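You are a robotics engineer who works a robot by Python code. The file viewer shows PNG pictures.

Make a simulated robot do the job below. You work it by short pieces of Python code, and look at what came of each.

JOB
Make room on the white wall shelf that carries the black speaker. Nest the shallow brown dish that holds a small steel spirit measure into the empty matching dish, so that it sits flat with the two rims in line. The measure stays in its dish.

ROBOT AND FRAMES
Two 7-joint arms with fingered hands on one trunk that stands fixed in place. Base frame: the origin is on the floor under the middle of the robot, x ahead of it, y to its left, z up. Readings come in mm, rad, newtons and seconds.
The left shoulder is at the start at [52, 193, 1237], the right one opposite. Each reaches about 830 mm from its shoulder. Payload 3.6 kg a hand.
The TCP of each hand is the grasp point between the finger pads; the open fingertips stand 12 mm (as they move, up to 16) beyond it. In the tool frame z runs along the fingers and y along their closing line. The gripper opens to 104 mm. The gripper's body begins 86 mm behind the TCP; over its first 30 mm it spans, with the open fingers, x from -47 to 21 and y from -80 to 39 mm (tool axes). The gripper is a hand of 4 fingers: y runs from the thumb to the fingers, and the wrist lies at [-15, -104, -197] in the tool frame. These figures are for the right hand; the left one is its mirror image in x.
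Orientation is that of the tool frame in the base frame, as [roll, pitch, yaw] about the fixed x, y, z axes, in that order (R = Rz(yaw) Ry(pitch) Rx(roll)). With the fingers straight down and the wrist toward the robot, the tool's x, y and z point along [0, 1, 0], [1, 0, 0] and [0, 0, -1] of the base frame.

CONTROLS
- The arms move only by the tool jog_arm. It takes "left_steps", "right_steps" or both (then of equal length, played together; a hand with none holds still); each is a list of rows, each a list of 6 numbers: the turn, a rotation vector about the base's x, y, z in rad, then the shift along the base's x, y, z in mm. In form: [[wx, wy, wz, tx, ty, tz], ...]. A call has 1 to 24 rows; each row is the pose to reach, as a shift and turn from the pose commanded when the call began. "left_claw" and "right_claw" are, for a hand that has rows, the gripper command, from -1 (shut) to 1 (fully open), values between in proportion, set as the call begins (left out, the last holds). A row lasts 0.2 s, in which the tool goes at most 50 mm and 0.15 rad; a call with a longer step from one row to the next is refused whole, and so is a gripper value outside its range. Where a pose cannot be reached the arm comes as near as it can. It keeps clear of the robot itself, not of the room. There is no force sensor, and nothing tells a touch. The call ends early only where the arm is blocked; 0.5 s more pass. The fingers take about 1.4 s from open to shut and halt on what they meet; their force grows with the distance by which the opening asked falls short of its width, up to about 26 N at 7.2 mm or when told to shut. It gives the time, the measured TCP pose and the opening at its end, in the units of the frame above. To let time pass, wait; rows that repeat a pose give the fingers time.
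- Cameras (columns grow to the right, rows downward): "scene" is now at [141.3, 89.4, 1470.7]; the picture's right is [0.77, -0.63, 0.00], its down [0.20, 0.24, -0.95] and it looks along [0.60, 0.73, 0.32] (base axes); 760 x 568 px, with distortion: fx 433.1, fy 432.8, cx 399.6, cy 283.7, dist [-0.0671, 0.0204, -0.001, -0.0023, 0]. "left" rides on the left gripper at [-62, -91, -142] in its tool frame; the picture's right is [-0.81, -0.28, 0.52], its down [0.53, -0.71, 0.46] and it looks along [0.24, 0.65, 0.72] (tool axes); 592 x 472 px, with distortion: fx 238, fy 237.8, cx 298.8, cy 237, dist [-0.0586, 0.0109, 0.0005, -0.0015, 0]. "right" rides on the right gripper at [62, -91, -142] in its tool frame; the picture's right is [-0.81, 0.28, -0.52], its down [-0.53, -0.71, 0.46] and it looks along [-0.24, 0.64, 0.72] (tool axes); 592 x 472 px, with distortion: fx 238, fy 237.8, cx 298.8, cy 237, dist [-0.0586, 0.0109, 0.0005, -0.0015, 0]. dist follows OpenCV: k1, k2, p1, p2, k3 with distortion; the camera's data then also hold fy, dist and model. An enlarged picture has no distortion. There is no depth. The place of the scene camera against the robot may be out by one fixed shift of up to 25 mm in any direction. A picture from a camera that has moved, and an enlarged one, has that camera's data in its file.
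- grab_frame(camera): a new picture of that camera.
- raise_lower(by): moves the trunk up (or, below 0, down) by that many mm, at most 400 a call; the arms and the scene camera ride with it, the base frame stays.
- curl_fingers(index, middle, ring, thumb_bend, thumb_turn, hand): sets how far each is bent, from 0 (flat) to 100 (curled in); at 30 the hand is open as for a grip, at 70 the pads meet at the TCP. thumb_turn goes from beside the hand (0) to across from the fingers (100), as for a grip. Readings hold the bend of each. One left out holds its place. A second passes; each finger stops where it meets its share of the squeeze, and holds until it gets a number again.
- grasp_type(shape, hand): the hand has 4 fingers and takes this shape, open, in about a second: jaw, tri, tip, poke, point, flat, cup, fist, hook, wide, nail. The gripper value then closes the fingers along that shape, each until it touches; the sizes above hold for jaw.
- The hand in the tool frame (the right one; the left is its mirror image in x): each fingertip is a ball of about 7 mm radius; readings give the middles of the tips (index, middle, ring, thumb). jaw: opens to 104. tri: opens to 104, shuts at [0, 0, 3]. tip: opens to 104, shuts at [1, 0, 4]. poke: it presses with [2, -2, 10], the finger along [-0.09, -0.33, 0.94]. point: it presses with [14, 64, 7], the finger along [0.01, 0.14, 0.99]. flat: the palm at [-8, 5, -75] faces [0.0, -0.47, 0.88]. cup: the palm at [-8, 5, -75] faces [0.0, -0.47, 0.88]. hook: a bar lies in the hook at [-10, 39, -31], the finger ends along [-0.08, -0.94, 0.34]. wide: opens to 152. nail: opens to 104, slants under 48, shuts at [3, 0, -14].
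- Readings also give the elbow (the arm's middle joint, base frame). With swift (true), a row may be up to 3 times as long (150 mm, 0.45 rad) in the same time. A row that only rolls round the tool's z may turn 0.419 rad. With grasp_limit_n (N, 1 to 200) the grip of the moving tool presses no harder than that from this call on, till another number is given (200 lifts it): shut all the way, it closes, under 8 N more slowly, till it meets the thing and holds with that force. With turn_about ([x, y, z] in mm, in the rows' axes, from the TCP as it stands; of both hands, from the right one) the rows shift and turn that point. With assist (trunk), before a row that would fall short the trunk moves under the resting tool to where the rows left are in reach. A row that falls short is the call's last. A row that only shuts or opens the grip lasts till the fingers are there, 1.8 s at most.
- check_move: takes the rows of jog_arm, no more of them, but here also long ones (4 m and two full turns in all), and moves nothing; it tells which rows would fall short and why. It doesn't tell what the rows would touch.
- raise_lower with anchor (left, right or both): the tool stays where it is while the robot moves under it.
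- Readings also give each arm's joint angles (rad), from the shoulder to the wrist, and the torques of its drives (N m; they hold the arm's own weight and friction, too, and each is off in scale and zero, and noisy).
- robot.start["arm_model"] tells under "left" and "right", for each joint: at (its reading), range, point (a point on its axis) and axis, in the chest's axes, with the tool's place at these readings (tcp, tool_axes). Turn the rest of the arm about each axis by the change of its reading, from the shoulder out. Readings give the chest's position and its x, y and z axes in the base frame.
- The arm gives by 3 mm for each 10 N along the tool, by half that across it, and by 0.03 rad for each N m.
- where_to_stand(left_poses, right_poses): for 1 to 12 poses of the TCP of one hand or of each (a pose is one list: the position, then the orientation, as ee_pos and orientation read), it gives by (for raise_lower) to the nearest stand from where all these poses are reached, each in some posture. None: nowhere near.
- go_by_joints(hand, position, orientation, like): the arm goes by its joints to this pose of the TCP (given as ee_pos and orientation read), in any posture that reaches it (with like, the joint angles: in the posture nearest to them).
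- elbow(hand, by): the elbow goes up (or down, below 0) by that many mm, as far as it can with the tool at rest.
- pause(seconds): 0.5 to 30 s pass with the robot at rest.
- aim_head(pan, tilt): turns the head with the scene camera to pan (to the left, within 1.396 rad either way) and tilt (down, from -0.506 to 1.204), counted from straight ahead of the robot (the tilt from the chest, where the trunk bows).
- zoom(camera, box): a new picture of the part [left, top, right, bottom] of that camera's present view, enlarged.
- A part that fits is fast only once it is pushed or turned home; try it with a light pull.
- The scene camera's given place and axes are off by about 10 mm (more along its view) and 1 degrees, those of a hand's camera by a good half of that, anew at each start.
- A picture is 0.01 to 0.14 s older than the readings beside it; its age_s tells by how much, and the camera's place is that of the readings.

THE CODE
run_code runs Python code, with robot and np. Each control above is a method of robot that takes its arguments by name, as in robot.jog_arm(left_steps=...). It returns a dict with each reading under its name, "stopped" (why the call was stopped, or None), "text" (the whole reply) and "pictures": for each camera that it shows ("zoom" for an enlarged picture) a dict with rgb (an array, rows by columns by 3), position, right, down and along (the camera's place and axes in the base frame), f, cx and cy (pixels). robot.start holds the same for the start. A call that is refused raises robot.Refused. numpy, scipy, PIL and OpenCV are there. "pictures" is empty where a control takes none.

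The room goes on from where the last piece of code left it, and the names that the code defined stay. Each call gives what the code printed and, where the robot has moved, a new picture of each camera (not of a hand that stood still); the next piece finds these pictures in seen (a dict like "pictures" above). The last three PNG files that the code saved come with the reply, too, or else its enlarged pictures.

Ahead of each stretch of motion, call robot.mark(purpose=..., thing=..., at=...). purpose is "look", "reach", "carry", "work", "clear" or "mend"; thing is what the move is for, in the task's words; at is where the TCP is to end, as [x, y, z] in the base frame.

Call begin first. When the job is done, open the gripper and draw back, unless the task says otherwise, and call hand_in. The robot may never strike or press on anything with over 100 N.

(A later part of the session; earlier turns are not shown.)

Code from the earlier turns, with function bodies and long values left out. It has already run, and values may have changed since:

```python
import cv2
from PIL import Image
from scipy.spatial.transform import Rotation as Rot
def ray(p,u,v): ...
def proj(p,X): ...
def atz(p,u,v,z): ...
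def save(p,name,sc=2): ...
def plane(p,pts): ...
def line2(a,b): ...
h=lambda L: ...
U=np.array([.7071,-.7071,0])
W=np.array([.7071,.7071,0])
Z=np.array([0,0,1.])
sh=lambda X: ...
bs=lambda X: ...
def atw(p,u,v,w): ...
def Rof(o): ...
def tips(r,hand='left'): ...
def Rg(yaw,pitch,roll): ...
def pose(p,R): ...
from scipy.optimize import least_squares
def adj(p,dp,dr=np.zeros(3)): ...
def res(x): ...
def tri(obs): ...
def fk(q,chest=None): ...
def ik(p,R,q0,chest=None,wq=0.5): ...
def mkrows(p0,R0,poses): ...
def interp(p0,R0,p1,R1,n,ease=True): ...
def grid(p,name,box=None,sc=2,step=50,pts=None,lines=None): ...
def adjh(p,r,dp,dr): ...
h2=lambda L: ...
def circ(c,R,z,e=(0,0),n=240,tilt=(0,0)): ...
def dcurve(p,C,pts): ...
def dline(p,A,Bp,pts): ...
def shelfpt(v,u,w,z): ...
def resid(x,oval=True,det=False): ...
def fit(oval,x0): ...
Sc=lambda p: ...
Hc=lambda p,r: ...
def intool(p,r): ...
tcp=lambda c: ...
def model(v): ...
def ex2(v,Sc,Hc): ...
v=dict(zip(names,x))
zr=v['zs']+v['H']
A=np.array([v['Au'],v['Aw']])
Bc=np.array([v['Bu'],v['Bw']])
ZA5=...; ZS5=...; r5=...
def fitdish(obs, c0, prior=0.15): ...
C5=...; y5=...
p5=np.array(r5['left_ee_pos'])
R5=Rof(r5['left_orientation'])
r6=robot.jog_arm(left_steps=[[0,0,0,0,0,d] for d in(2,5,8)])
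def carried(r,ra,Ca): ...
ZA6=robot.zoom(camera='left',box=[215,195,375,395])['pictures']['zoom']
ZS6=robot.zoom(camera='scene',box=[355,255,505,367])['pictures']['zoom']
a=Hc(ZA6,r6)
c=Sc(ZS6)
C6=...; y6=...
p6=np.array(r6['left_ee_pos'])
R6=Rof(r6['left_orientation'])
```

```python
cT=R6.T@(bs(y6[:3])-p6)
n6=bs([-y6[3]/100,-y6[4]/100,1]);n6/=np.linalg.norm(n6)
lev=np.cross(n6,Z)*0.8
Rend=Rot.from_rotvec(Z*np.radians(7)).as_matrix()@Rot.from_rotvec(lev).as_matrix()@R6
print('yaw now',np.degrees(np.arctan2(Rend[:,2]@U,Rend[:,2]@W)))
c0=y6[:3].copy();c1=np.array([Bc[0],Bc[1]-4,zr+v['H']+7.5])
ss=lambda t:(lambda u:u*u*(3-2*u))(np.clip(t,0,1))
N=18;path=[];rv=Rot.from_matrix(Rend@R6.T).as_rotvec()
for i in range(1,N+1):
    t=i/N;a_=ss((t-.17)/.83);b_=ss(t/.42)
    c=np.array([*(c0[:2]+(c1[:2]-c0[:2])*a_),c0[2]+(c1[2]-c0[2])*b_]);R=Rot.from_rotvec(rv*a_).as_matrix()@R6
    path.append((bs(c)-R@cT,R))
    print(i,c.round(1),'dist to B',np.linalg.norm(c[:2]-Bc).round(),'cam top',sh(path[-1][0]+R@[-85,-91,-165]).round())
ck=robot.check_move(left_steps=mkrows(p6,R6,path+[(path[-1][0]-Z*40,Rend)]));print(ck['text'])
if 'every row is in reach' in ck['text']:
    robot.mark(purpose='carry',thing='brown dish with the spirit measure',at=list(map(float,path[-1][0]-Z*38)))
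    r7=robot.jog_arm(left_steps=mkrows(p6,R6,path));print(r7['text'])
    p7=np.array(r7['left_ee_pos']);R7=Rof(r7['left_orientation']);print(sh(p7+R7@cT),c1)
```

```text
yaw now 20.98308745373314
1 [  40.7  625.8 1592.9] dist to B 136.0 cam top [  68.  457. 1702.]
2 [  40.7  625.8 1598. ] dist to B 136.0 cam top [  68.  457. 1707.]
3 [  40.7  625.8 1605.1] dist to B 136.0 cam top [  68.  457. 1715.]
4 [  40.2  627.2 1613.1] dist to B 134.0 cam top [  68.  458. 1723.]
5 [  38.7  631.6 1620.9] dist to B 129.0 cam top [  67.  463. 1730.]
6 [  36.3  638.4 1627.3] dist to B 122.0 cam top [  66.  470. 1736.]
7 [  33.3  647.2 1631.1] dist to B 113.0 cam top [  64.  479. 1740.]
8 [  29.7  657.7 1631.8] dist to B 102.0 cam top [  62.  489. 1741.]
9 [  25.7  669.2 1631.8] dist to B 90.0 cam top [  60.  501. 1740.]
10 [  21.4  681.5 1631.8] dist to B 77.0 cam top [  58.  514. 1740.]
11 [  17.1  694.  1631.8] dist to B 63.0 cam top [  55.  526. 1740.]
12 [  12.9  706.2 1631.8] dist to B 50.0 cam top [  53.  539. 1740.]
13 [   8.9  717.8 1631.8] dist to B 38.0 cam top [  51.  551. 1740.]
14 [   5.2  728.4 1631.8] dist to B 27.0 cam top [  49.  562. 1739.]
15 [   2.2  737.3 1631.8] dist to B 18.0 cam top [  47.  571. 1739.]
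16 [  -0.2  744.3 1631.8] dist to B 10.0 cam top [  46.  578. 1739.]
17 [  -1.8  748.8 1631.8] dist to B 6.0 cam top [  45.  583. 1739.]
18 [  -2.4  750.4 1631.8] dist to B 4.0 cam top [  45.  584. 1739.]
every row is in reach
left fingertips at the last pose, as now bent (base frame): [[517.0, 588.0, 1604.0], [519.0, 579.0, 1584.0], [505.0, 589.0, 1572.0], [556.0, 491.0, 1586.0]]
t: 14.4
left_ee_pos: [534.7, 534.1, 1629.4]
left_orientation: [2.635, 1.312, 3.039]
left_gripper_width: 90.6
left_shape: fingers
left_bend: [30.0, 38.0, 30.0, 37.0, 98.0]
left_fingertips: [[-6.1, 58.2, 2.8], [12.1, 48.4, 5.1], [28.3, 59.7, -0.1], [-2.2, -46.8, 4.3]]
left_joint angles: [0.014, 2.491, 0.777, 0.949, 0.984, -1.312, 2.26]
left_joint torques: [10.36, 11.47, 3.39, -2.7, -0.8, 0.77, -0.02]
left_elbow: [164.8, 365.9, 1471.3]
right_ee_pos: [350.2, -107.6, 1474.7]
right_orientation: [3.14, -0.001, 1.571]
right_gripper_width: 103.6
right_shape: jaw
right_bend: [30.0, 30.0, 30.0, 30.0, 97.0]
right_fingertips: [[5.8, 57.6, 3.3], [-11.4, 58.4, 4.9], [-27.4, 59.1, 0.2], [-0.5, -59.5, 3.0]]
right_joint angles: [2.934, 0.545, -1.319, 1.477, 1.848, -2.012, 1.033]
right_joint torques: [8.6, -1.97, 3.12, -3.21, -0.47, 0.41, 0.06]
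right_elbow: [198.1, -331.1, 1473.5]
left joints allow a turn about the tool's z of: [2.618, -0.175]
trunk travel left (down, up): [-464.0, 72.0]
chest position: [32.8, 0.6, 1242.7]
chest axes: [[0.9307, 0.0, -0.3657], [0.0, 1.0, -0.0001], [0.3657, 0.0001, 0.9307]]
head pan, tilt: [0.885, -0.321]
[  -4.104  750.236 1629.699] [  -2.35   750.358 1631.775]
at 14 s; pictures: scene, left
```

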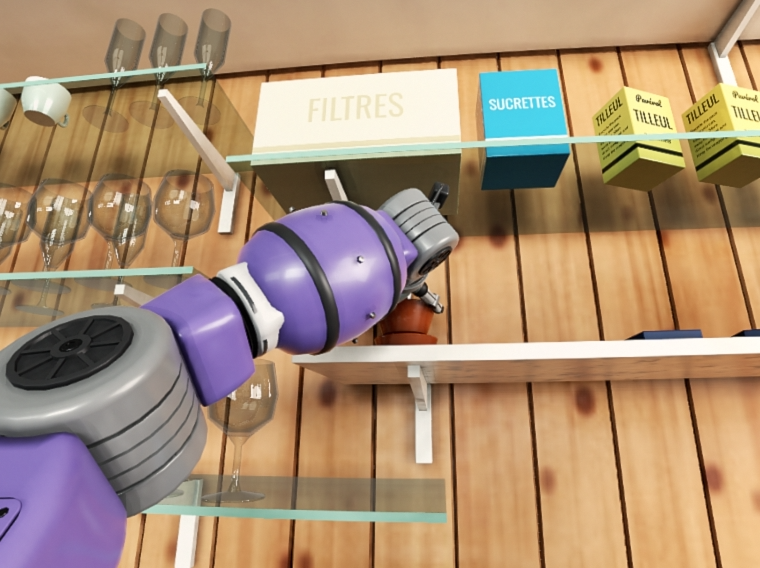

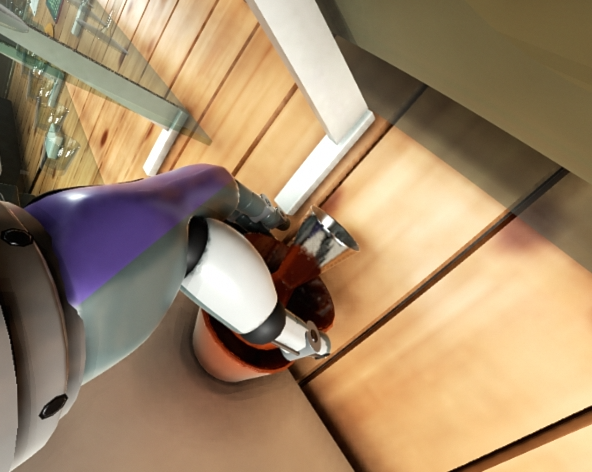

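```python
ZA7=robot.zoom(camera='left',box=[215,195,375,395])['pictures']['zoom']
ZB7=robot.zoom(camera='left',box=[180,290,320,402])['pictures']['zoom']
ZS7=robot.zoom(camera='scene',box=[345,275,471,369])['pictures']['zoom']
CB=np.concatenate([circ(Bc,v['R'],zr,n=60),circ(Bc,v['rb'],v['zs'],n=40)])
allp=np.concatenate([CB,carried(r7,r6,C6),tips(r7)])
grid(ZA7,'a.png',step=0,pts=proj(Hc(ZA7,r7),allp));grid(ZB7,'b.png',step=0,pts=proj(Hc(ZB7,r7),CB));grid(ZS7,'c.png',step=0,pts=proj(Sc(ZS7),allp))
```

```text
at 14 s; pictures: a.png, b.png, c.png
```

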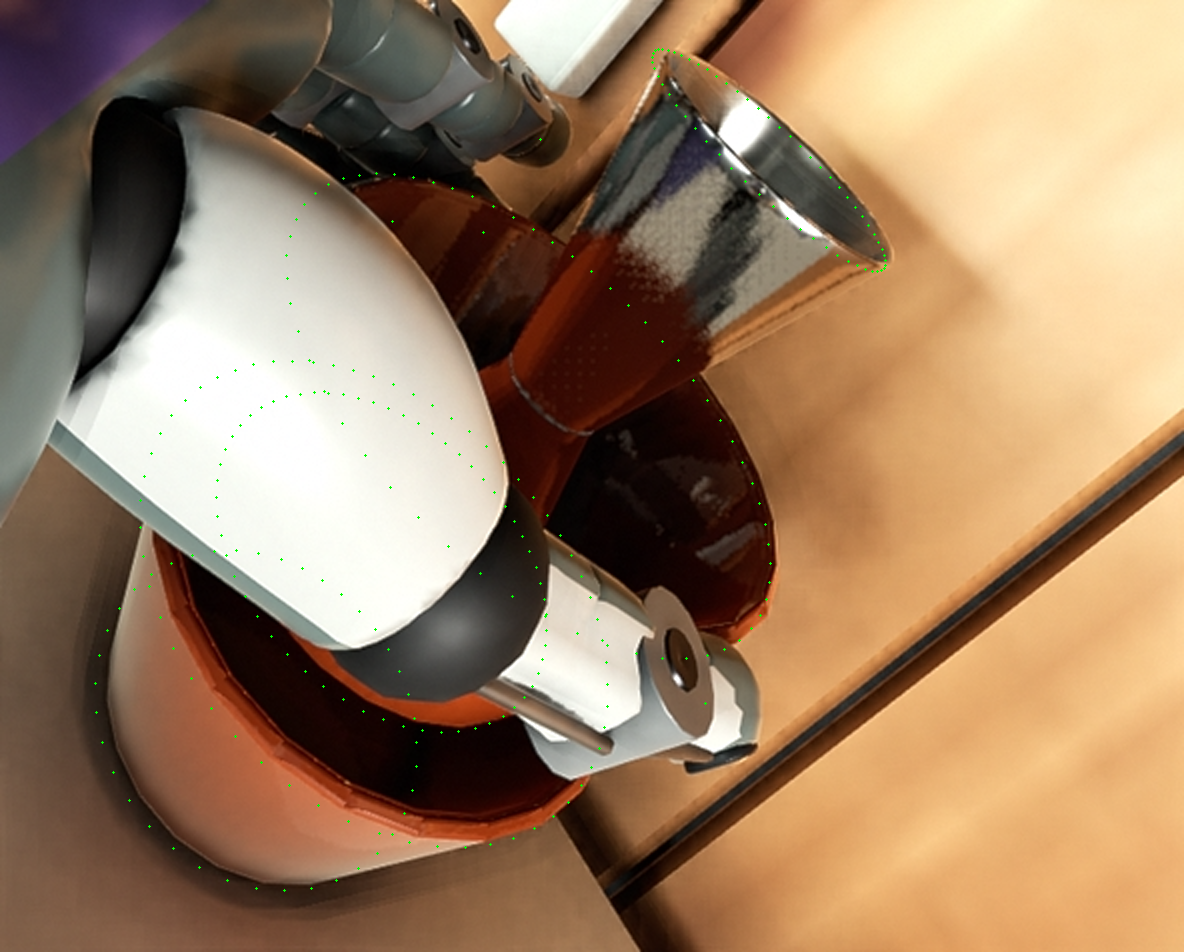

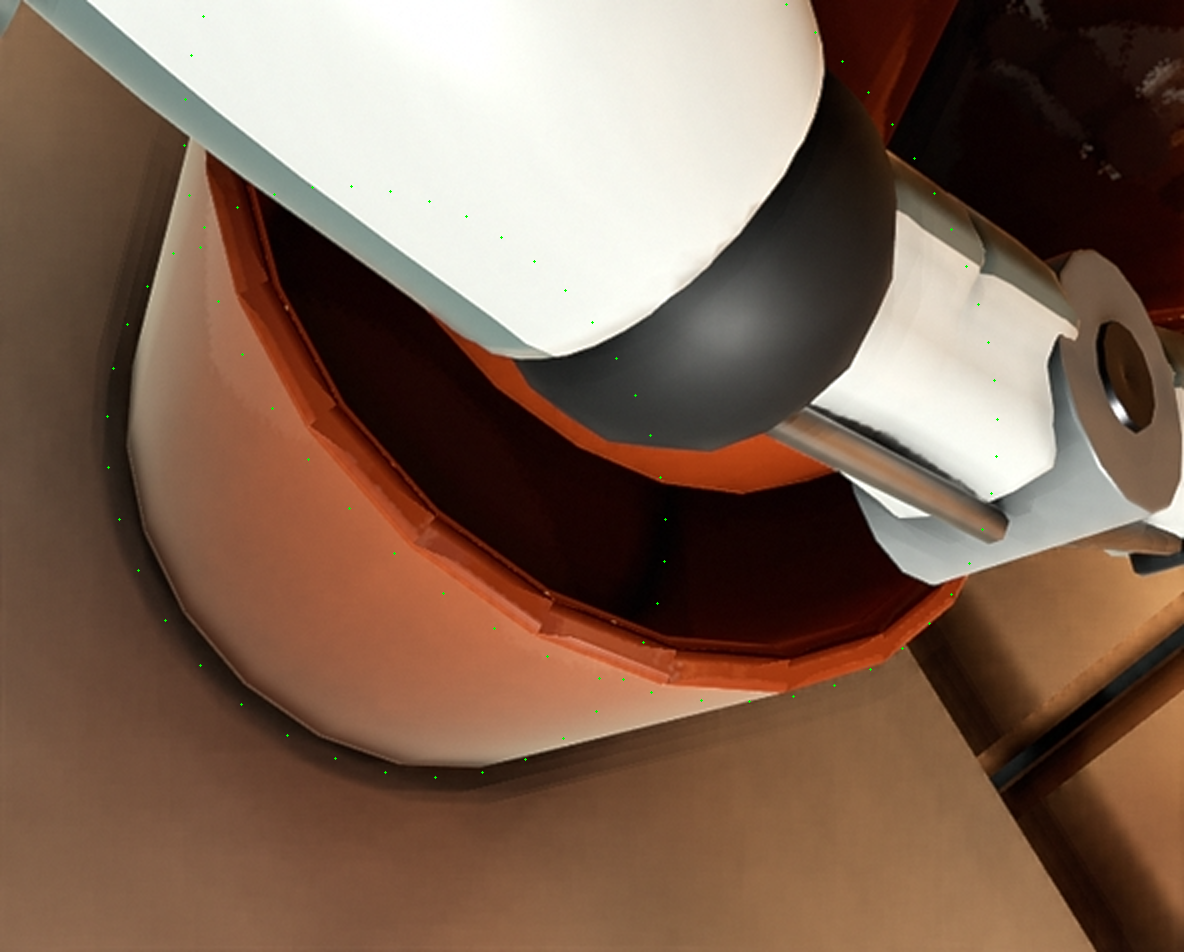

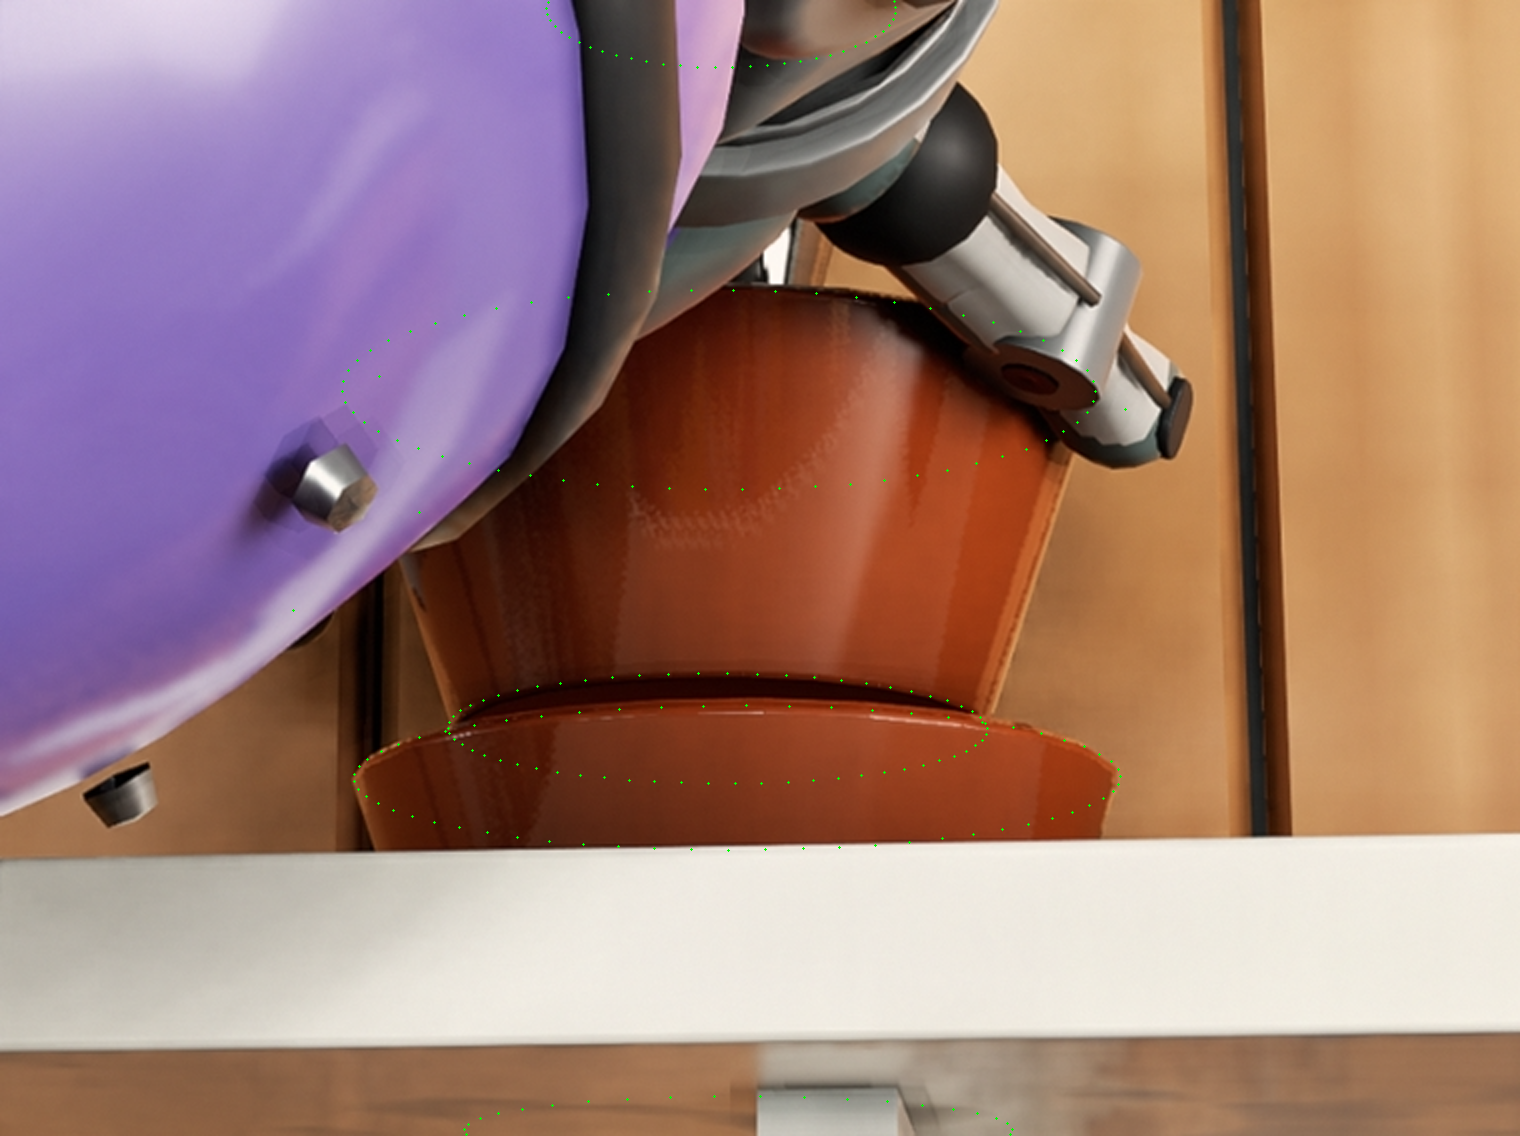

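```python
a=Hc(ZA7,r7);b=Hc(ZB7,r7);c=Sc(ZS7)
y7,C7=fitdish([(a,'rim',h2([(350,187),(395,176),(445,182),(505,205),(565,245),(703,376),(738,427),(762,480),(775,535),(774,580),(766,615),(738,640)])),
 (b,'base',h2([(435,320),(492,384),(575,445),(660,481),(745,493)])),
 (a,'jig',h2([(661,56),(680,50),(730,74),(790,123),(845,178),(884,233),(892,260),(872,265),(820,236),(750,182),(690,115)])),
 (c,'rim',h2([(730,285),(830,287),(910,298)])),(c,'base',h2([(470,712),(560,685),(720,674),(880,683),(965,706)])),
 (c,'side',h2([(990,712),(1030,595),(1074,462),(447,715),(420,625),(398,560)]))],sh(p7+R7@cT))
yB,CB7=fitdish([(b,'rim',h2([(206,160),(238,295),(312,428),(417,545),(540,632),(668,685),(785,692),(888,660),(950,607)])),
 (b,'base',h2([(128,440),(143,528),(183,612),(245,684),(322,737),(402,765),(482,767)])),
 (c,'rim',h2([(354,780),(362,763),(400,741),(445,725),(560,705),(740,697),(900,705),(1020,722),(1075,742),(1112,763),(1119,778)])),
 (c,'side',h2([(375,848),(1102,836)]))],[*Bc,zr],prior=.003)
print('A-B',y7[:3]-yB[:3])
print('wall',sh(atz(b,912/2,645/2,yB[2]-v['H'])),sh(atz(b,1095/2,950/2,yB[2]-v['H'])))
print(np.array([sh(t)-y7[:3] for t in tips(r7)]).round(1))
print('rim centre in tool',R7.T@(bs(y7[:3])-p7))
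# wall thickness at the rim
print([np.linalg.norm(sh(atz(b,u/2,w/2,yB[2]))[:2]-yB[:2]).round(1) for u,w in [(432,510),(552,590),(675,637),(785,643),(885,622)]])
el=sh(r7['left_elbow']);print('elbow',el)
```

```text
rim centre [  -4.   751.8 1630.5] slope u,w deg [0.1 0.1] jig off [ 0.5 -0.5] sd [0.2 0.3 0.2 0.5 0.6 0.6 0.8] rms 0.69
rim centre [  -2.1  755.6 1583.7] slope u,w deg [-0.  -0.1] jig off [0. 0.] sd [0.1 0.2 0.2 0.2 0.2 1.5 1.5] rms 0.56
A-B [-1.836 -3.789 46.747]
wall [  43.007  803.188 1542.375] [  78.965  802.436 1542.375]
[[-46.7  29.7  11.4]
 [-40.5  25.1  -7.9]
 [-55.9  22.1 -21. ]
 [ 49.2  -9.7  -5.7]]
rim centre in tool [ 0.481  2.67  -5.346]
[np.float64(42.6), np.float64(42.1), np.float64(42.1), np.float64(42.1), np.float64(43.2)]
elbow [-142.198  375.258 1471.3  ]
at 14 s; pictures: none, as the robot has not moved
```

```python
dl=yB[:3]+[0,-1.0,15]-y7[:3];print(dl)
N=9;rows=[]
for i in range(1,N+1):
    t=i/N;rows.append([0,0,0,*map(float,bs([dl[0]*ss(t/.7),dl[1]*ss(t/.7),dl[2]*ss(t)]))])
robot.mark(purpose='carry',thing='brown dish with the spirit measure',at=list(map(float,p7+bs(dl)-Z*4)))
r8=robot.jog_arm(left_steps=rows)
p8=np.array(r8['left_ee_pos']);R8=Rof(r8['left_orientation'])
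print(r8['stopped'],sh(p8-p7),Rot.from_matrix(R8@R7.T).as_rotvec(),r8['left_bend'],r8['left_fingertips'],r8['left_joint torques'],sh(r8['left_elbow']))
ZA8=robot.zoom(camera='left',box=[215,195,375,395])['pictures']['zoom']
ZB8=robot.zoom(camera='left',box=[205,285,345,397])['pictures']['zoom']
ZS8=robot.zoom(camera='scene',box=[345,275,471,369])['pictures']['zoom']
allp=np.concatenate([CB7[:122],carried(r8,r7,C7)])
grid(ZA8,'a.png',step=0,pts=proj(Hc(ZA8,r8),allp));grid(ZB8,'b.png',step=0,pts=proj(Hc(ZB8,r8),allp));grid(ZS8,'c.png',step=0,pts=proj(Sc(ZS8),allp))
```

```text
[  1.836   2.789 -31.747]
None [  3.394   1.273 -28.4  ] [ 0.001 -0.002 -0.   ] [30.0, 38.0, 30.0, 38.0, 97.0] [[-6.1, 58.2, 2.8], [12.1, 48.4, 5.1], [28.3, 59.7, -0.1], [-2.6, -46.6, 3.8]] [9.06, 11.4, 3.37, -2.71, -0.46, 0.32, -0.15] [-164.33  380.42 1460.4 ]
at 16 s; pictures: scene, left, a.png, b.png, c.png
```

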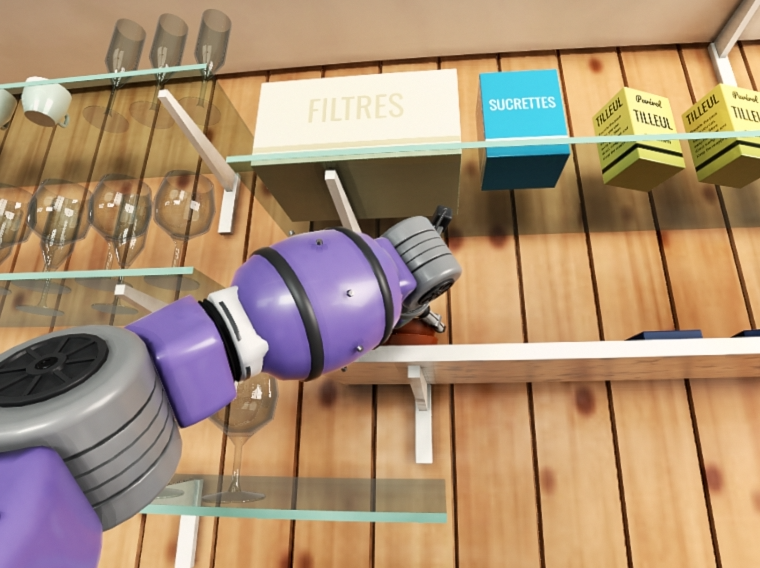

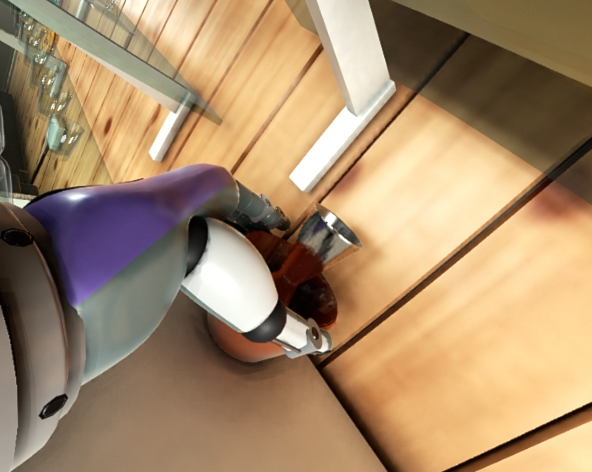

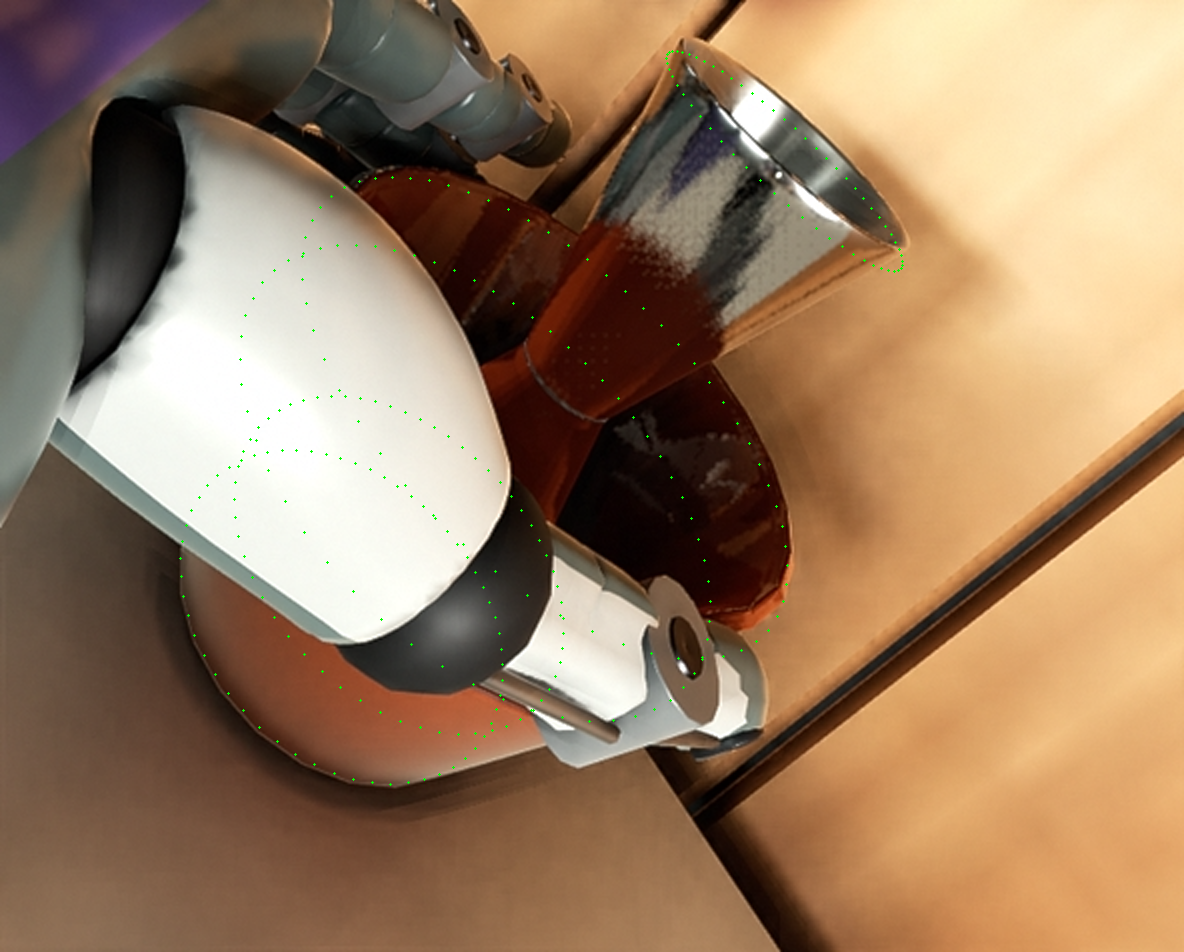

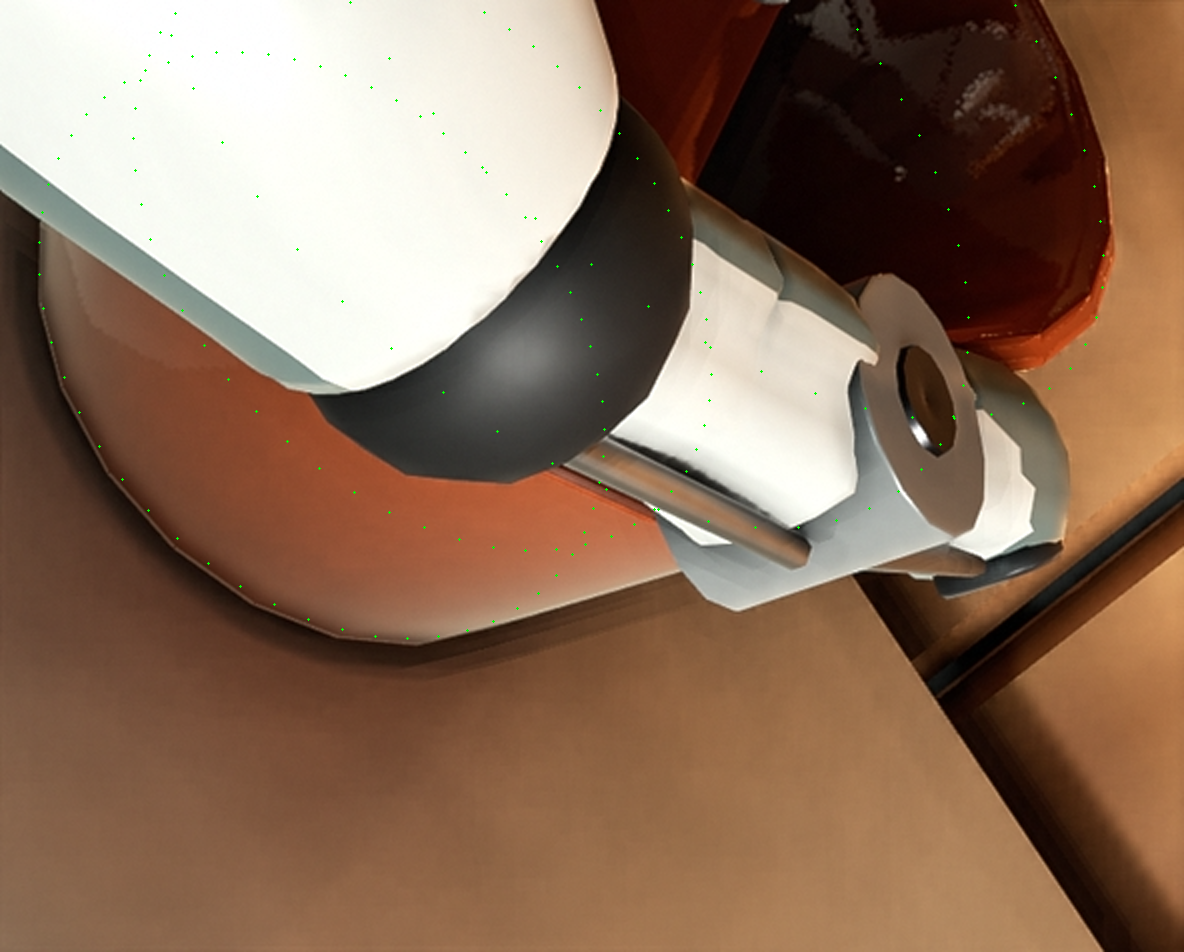

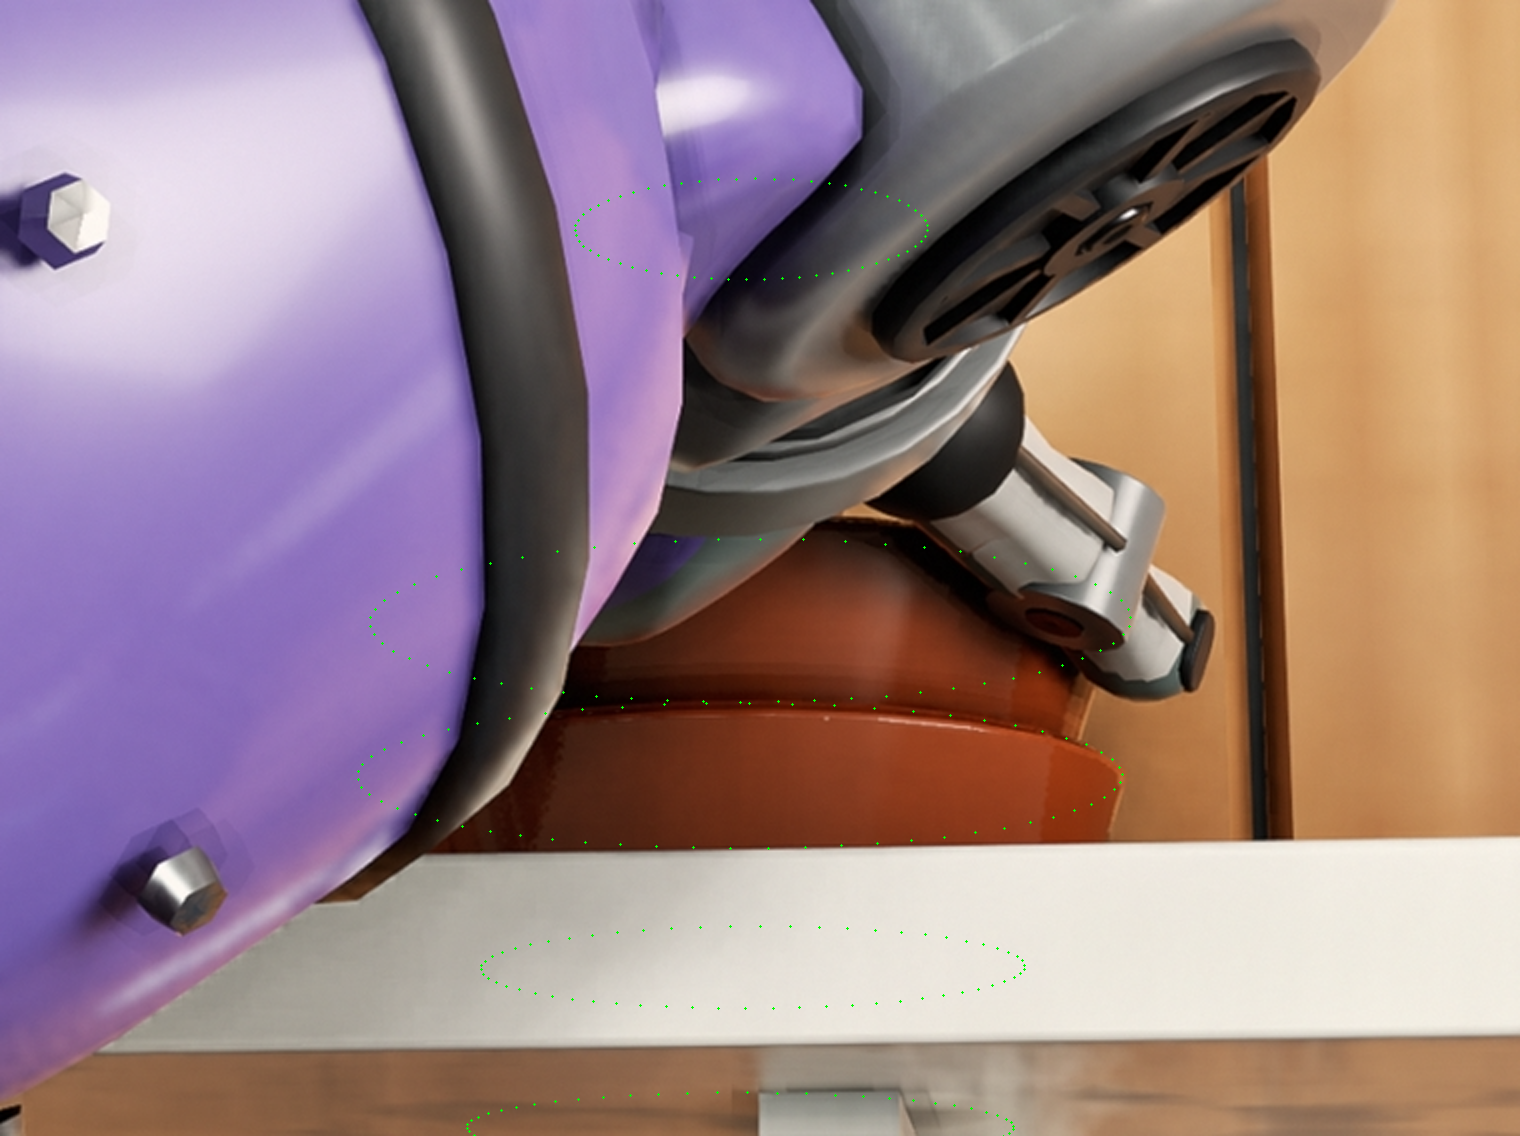

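```python
a=Hc(ZA8,r8);b=Hc(ZB8,r8);c=Sc(ZS8)
y8,C8=fitdish([(a,'rim',h2([(360,180),(385,168),(415,165),(465,174),(520,196),(575,230),(716,364),(748,408),(775,462),(789,515),(792,560),(783,603),(755,628)])),
 (a,'jig',h2([(679,42),(695,37),(740,57),(800,105),(860,163),(898,215),(908,244),(890,249),(840,224),(770,170),(705,100)])),
 (c,'rim',h2([(830,516),(870,518),(910,523)])),
 (c,'side',h2([(1081,738),(1096,690)]))],y7[:3]+sh(p8-p7)+[0,0,2])
yB8,CB8=fitdish([(b,'base',h2([(39,305),(62,390),(108,473),(175,548),(252,604),(338,637),(418,645)])),(b,'side',h2([(550,609),(675,574)])),
 (c,'rim',h2([(560,709),(740,701),(900,708),(1020,724),(1078,744),(1116,765),(1123,780)])),
 (c,'side',h2([(1108,840)]))],yB[:3],prior=.003)
print('A-B',y8[:3]-yB8[:3]);print(np.array([sh(t)-y8[:3] for t in tips(r8)]).round(1));print(np.array([sh(t)-yB8[:3] for t in tips(r8)]).round(1))
print('rim centre in tool',R8.T@(bs(y8[:3])-p8))
allp=np.concatenate([CB8[:122],C8])
grid(ZA8,'a.png',step=0,pts=proj(a,allp));grid(ZS8,'c.png',step=0,pts=proj(c,allp))
im=np.clip((ZB7['rgb']/255.)**0.45*255,0,255).astype(np.uint8);Image.fromarray(im).resize((1184,952)).save('b.png')
```

```text
rim centre [  -1.2  752.8 1604.8] slope u,w deg [0.2 0.8] jig off [ 0.6 -0.6] sd [0.3 0.9 0.2 0.7 0.7 0.7 1.2] rms 0.87
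rim centre [  -1.8  755.  1583.6] slope u,w deg [-0.1 -0. ] jig off [0. 0.] sd [0.2 0.2 0.2 0.3 0.3 1.5 1.5] rms 0.42
A-B [ 0.636 -2.193 21.179]
[[-46.1  30.    8.7]
 [-39.9  25.4 -10.6]
 [-55.3  22.4 -23.8]
 [ 49.5  -9.7  -7.9]]
[[-45.5  27.8  29.9]
 [-39.3  23.2  10.5]
 [-54.7  20.2  -2.6]
 [ 50.2 -11.9  13.3]]
rim centre in tool [-2.011  3.442 -6.434]
at 16 s; pictures: a.png, c.png, b.png
```

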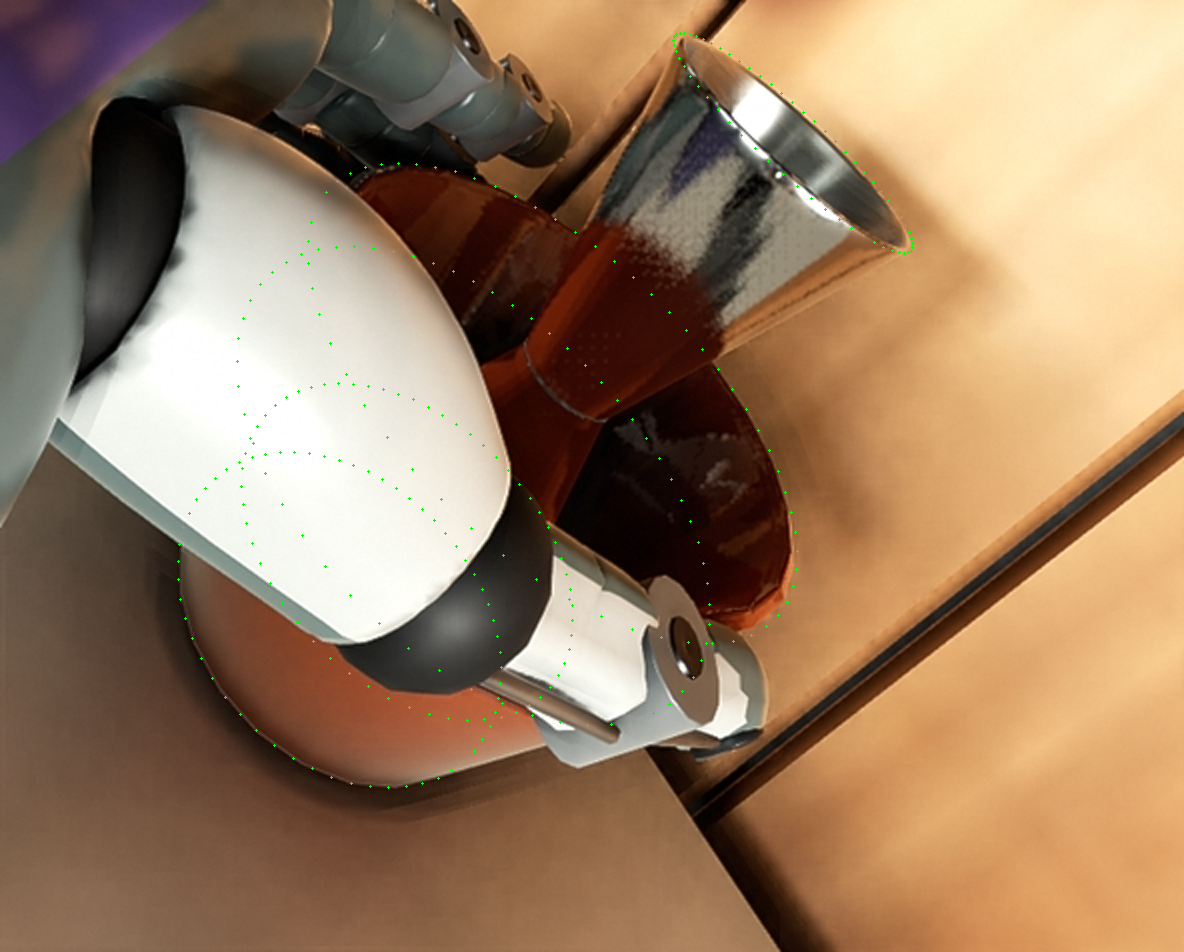

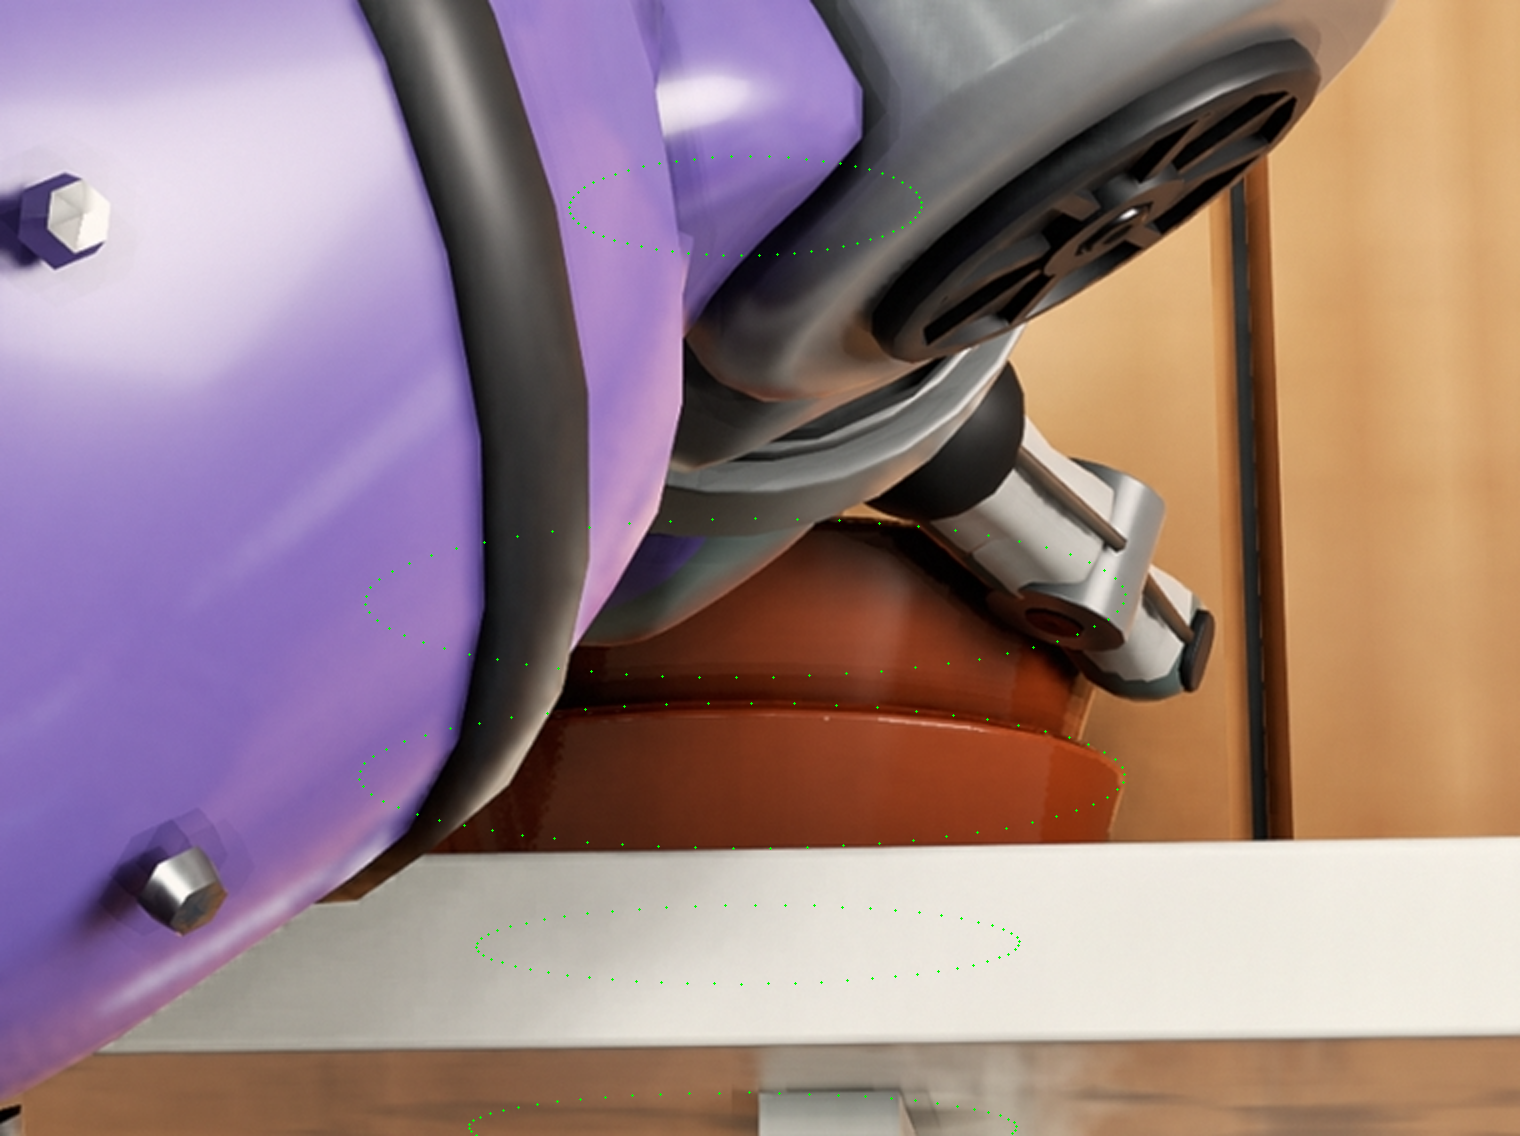

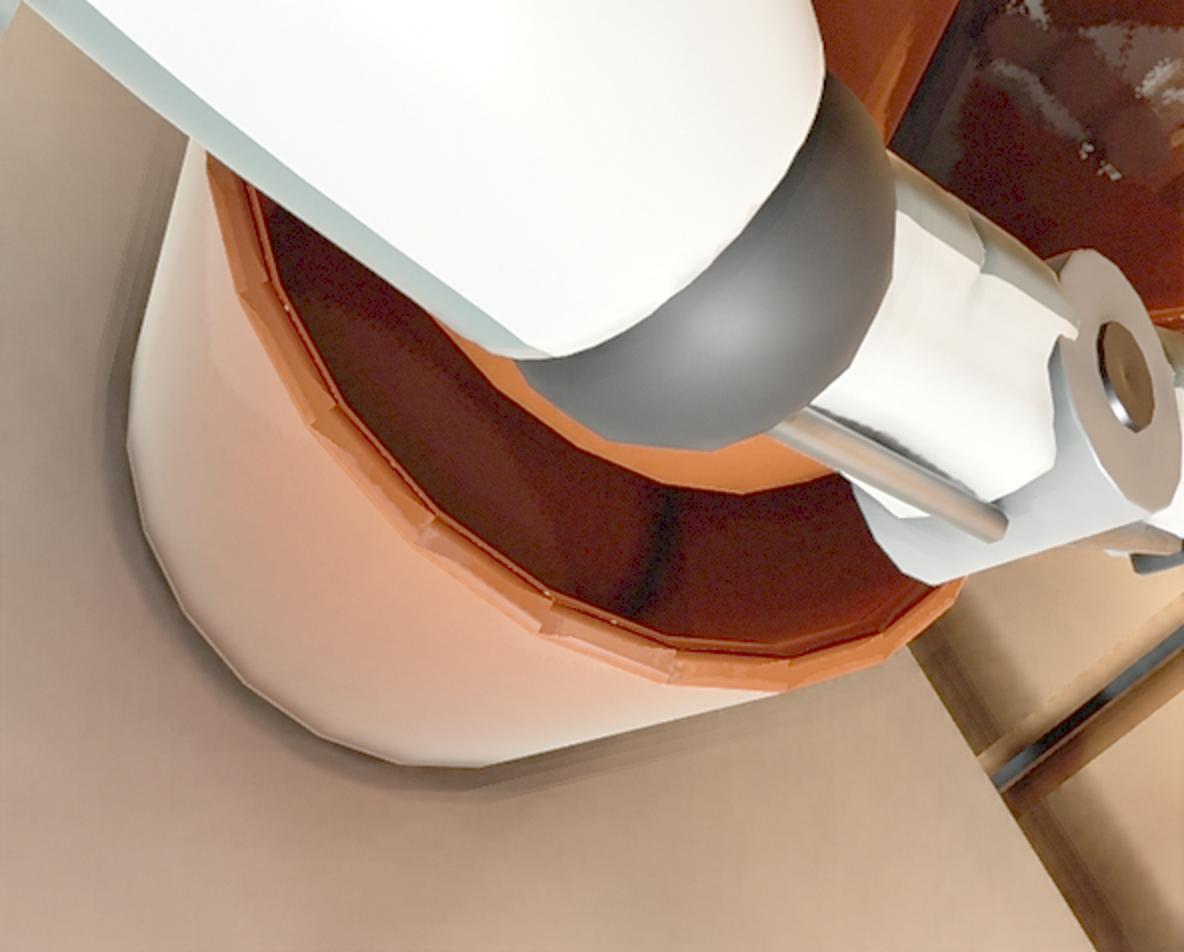

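```python
dl=np.array([-0.7,2.2,-4.5])
robot.mark(purpose='carry',thing='brown dish with the spirit measure',at=list(map(float,p8+bs(dl))))
r9=robot.jog_arm(left_steps=[[0,0,0,*map(float,bs(dl*[a_,a_,b_]))] for a_,b_ in((.7,.2),(1,.65),(1,1))])
p9=np.array(r9['left_ee_pos']);R9=Rof(r9['left_orientation'])
print(r9['stopped'],sh(p9-p8),Rot.from_matrix(R9@R8.T).as_rotvec(),r9['left_bend'],r9['left_fingertips'],r9['left_joint torques'])
print(np.array([sh(t)-yB8[:3] for t in tips(r9)]).round(1))
ZA9=robot.zoom(camera='left',box=[215,195,375,395])['pictures']['zoom']
ZS9=robot.zoom(camera='scene',box=[345,275,471,369])['pictures']['zoom']
allp=np.concatenate([CB8[:122],carried(r9,r8,C8)])
grid(ZA9,'a.png',step=0,pts=proj(Hc(ZA9,r9),allp));grid(ZS9,'c.png',step=0,pts=proj(Sc(ZS9),allp))
```

```text
None [-2.546  2.546 -5.8  ] [0.001 0.002 0.001] [30.0, 40.0, 30.0, 38.0, 97.0] [[-6.1, 58.2, 2.8], [10.7, 44.5, 4.9], [28.3, 59.7, -0.1], [-2.7, -45.1, 3.9]] [9.05, 10.19, 3.14, -2.76, -0.5, 0.28, -0.11]
[[-48.   30.3  24.2]
 [-38.1  24.3   5.7]
 [-57.3  22.7  -8.3]
 [ 46.3  -8.7   7.7]]
at 17 s; pictures: scene, left, a.png, c.png
```

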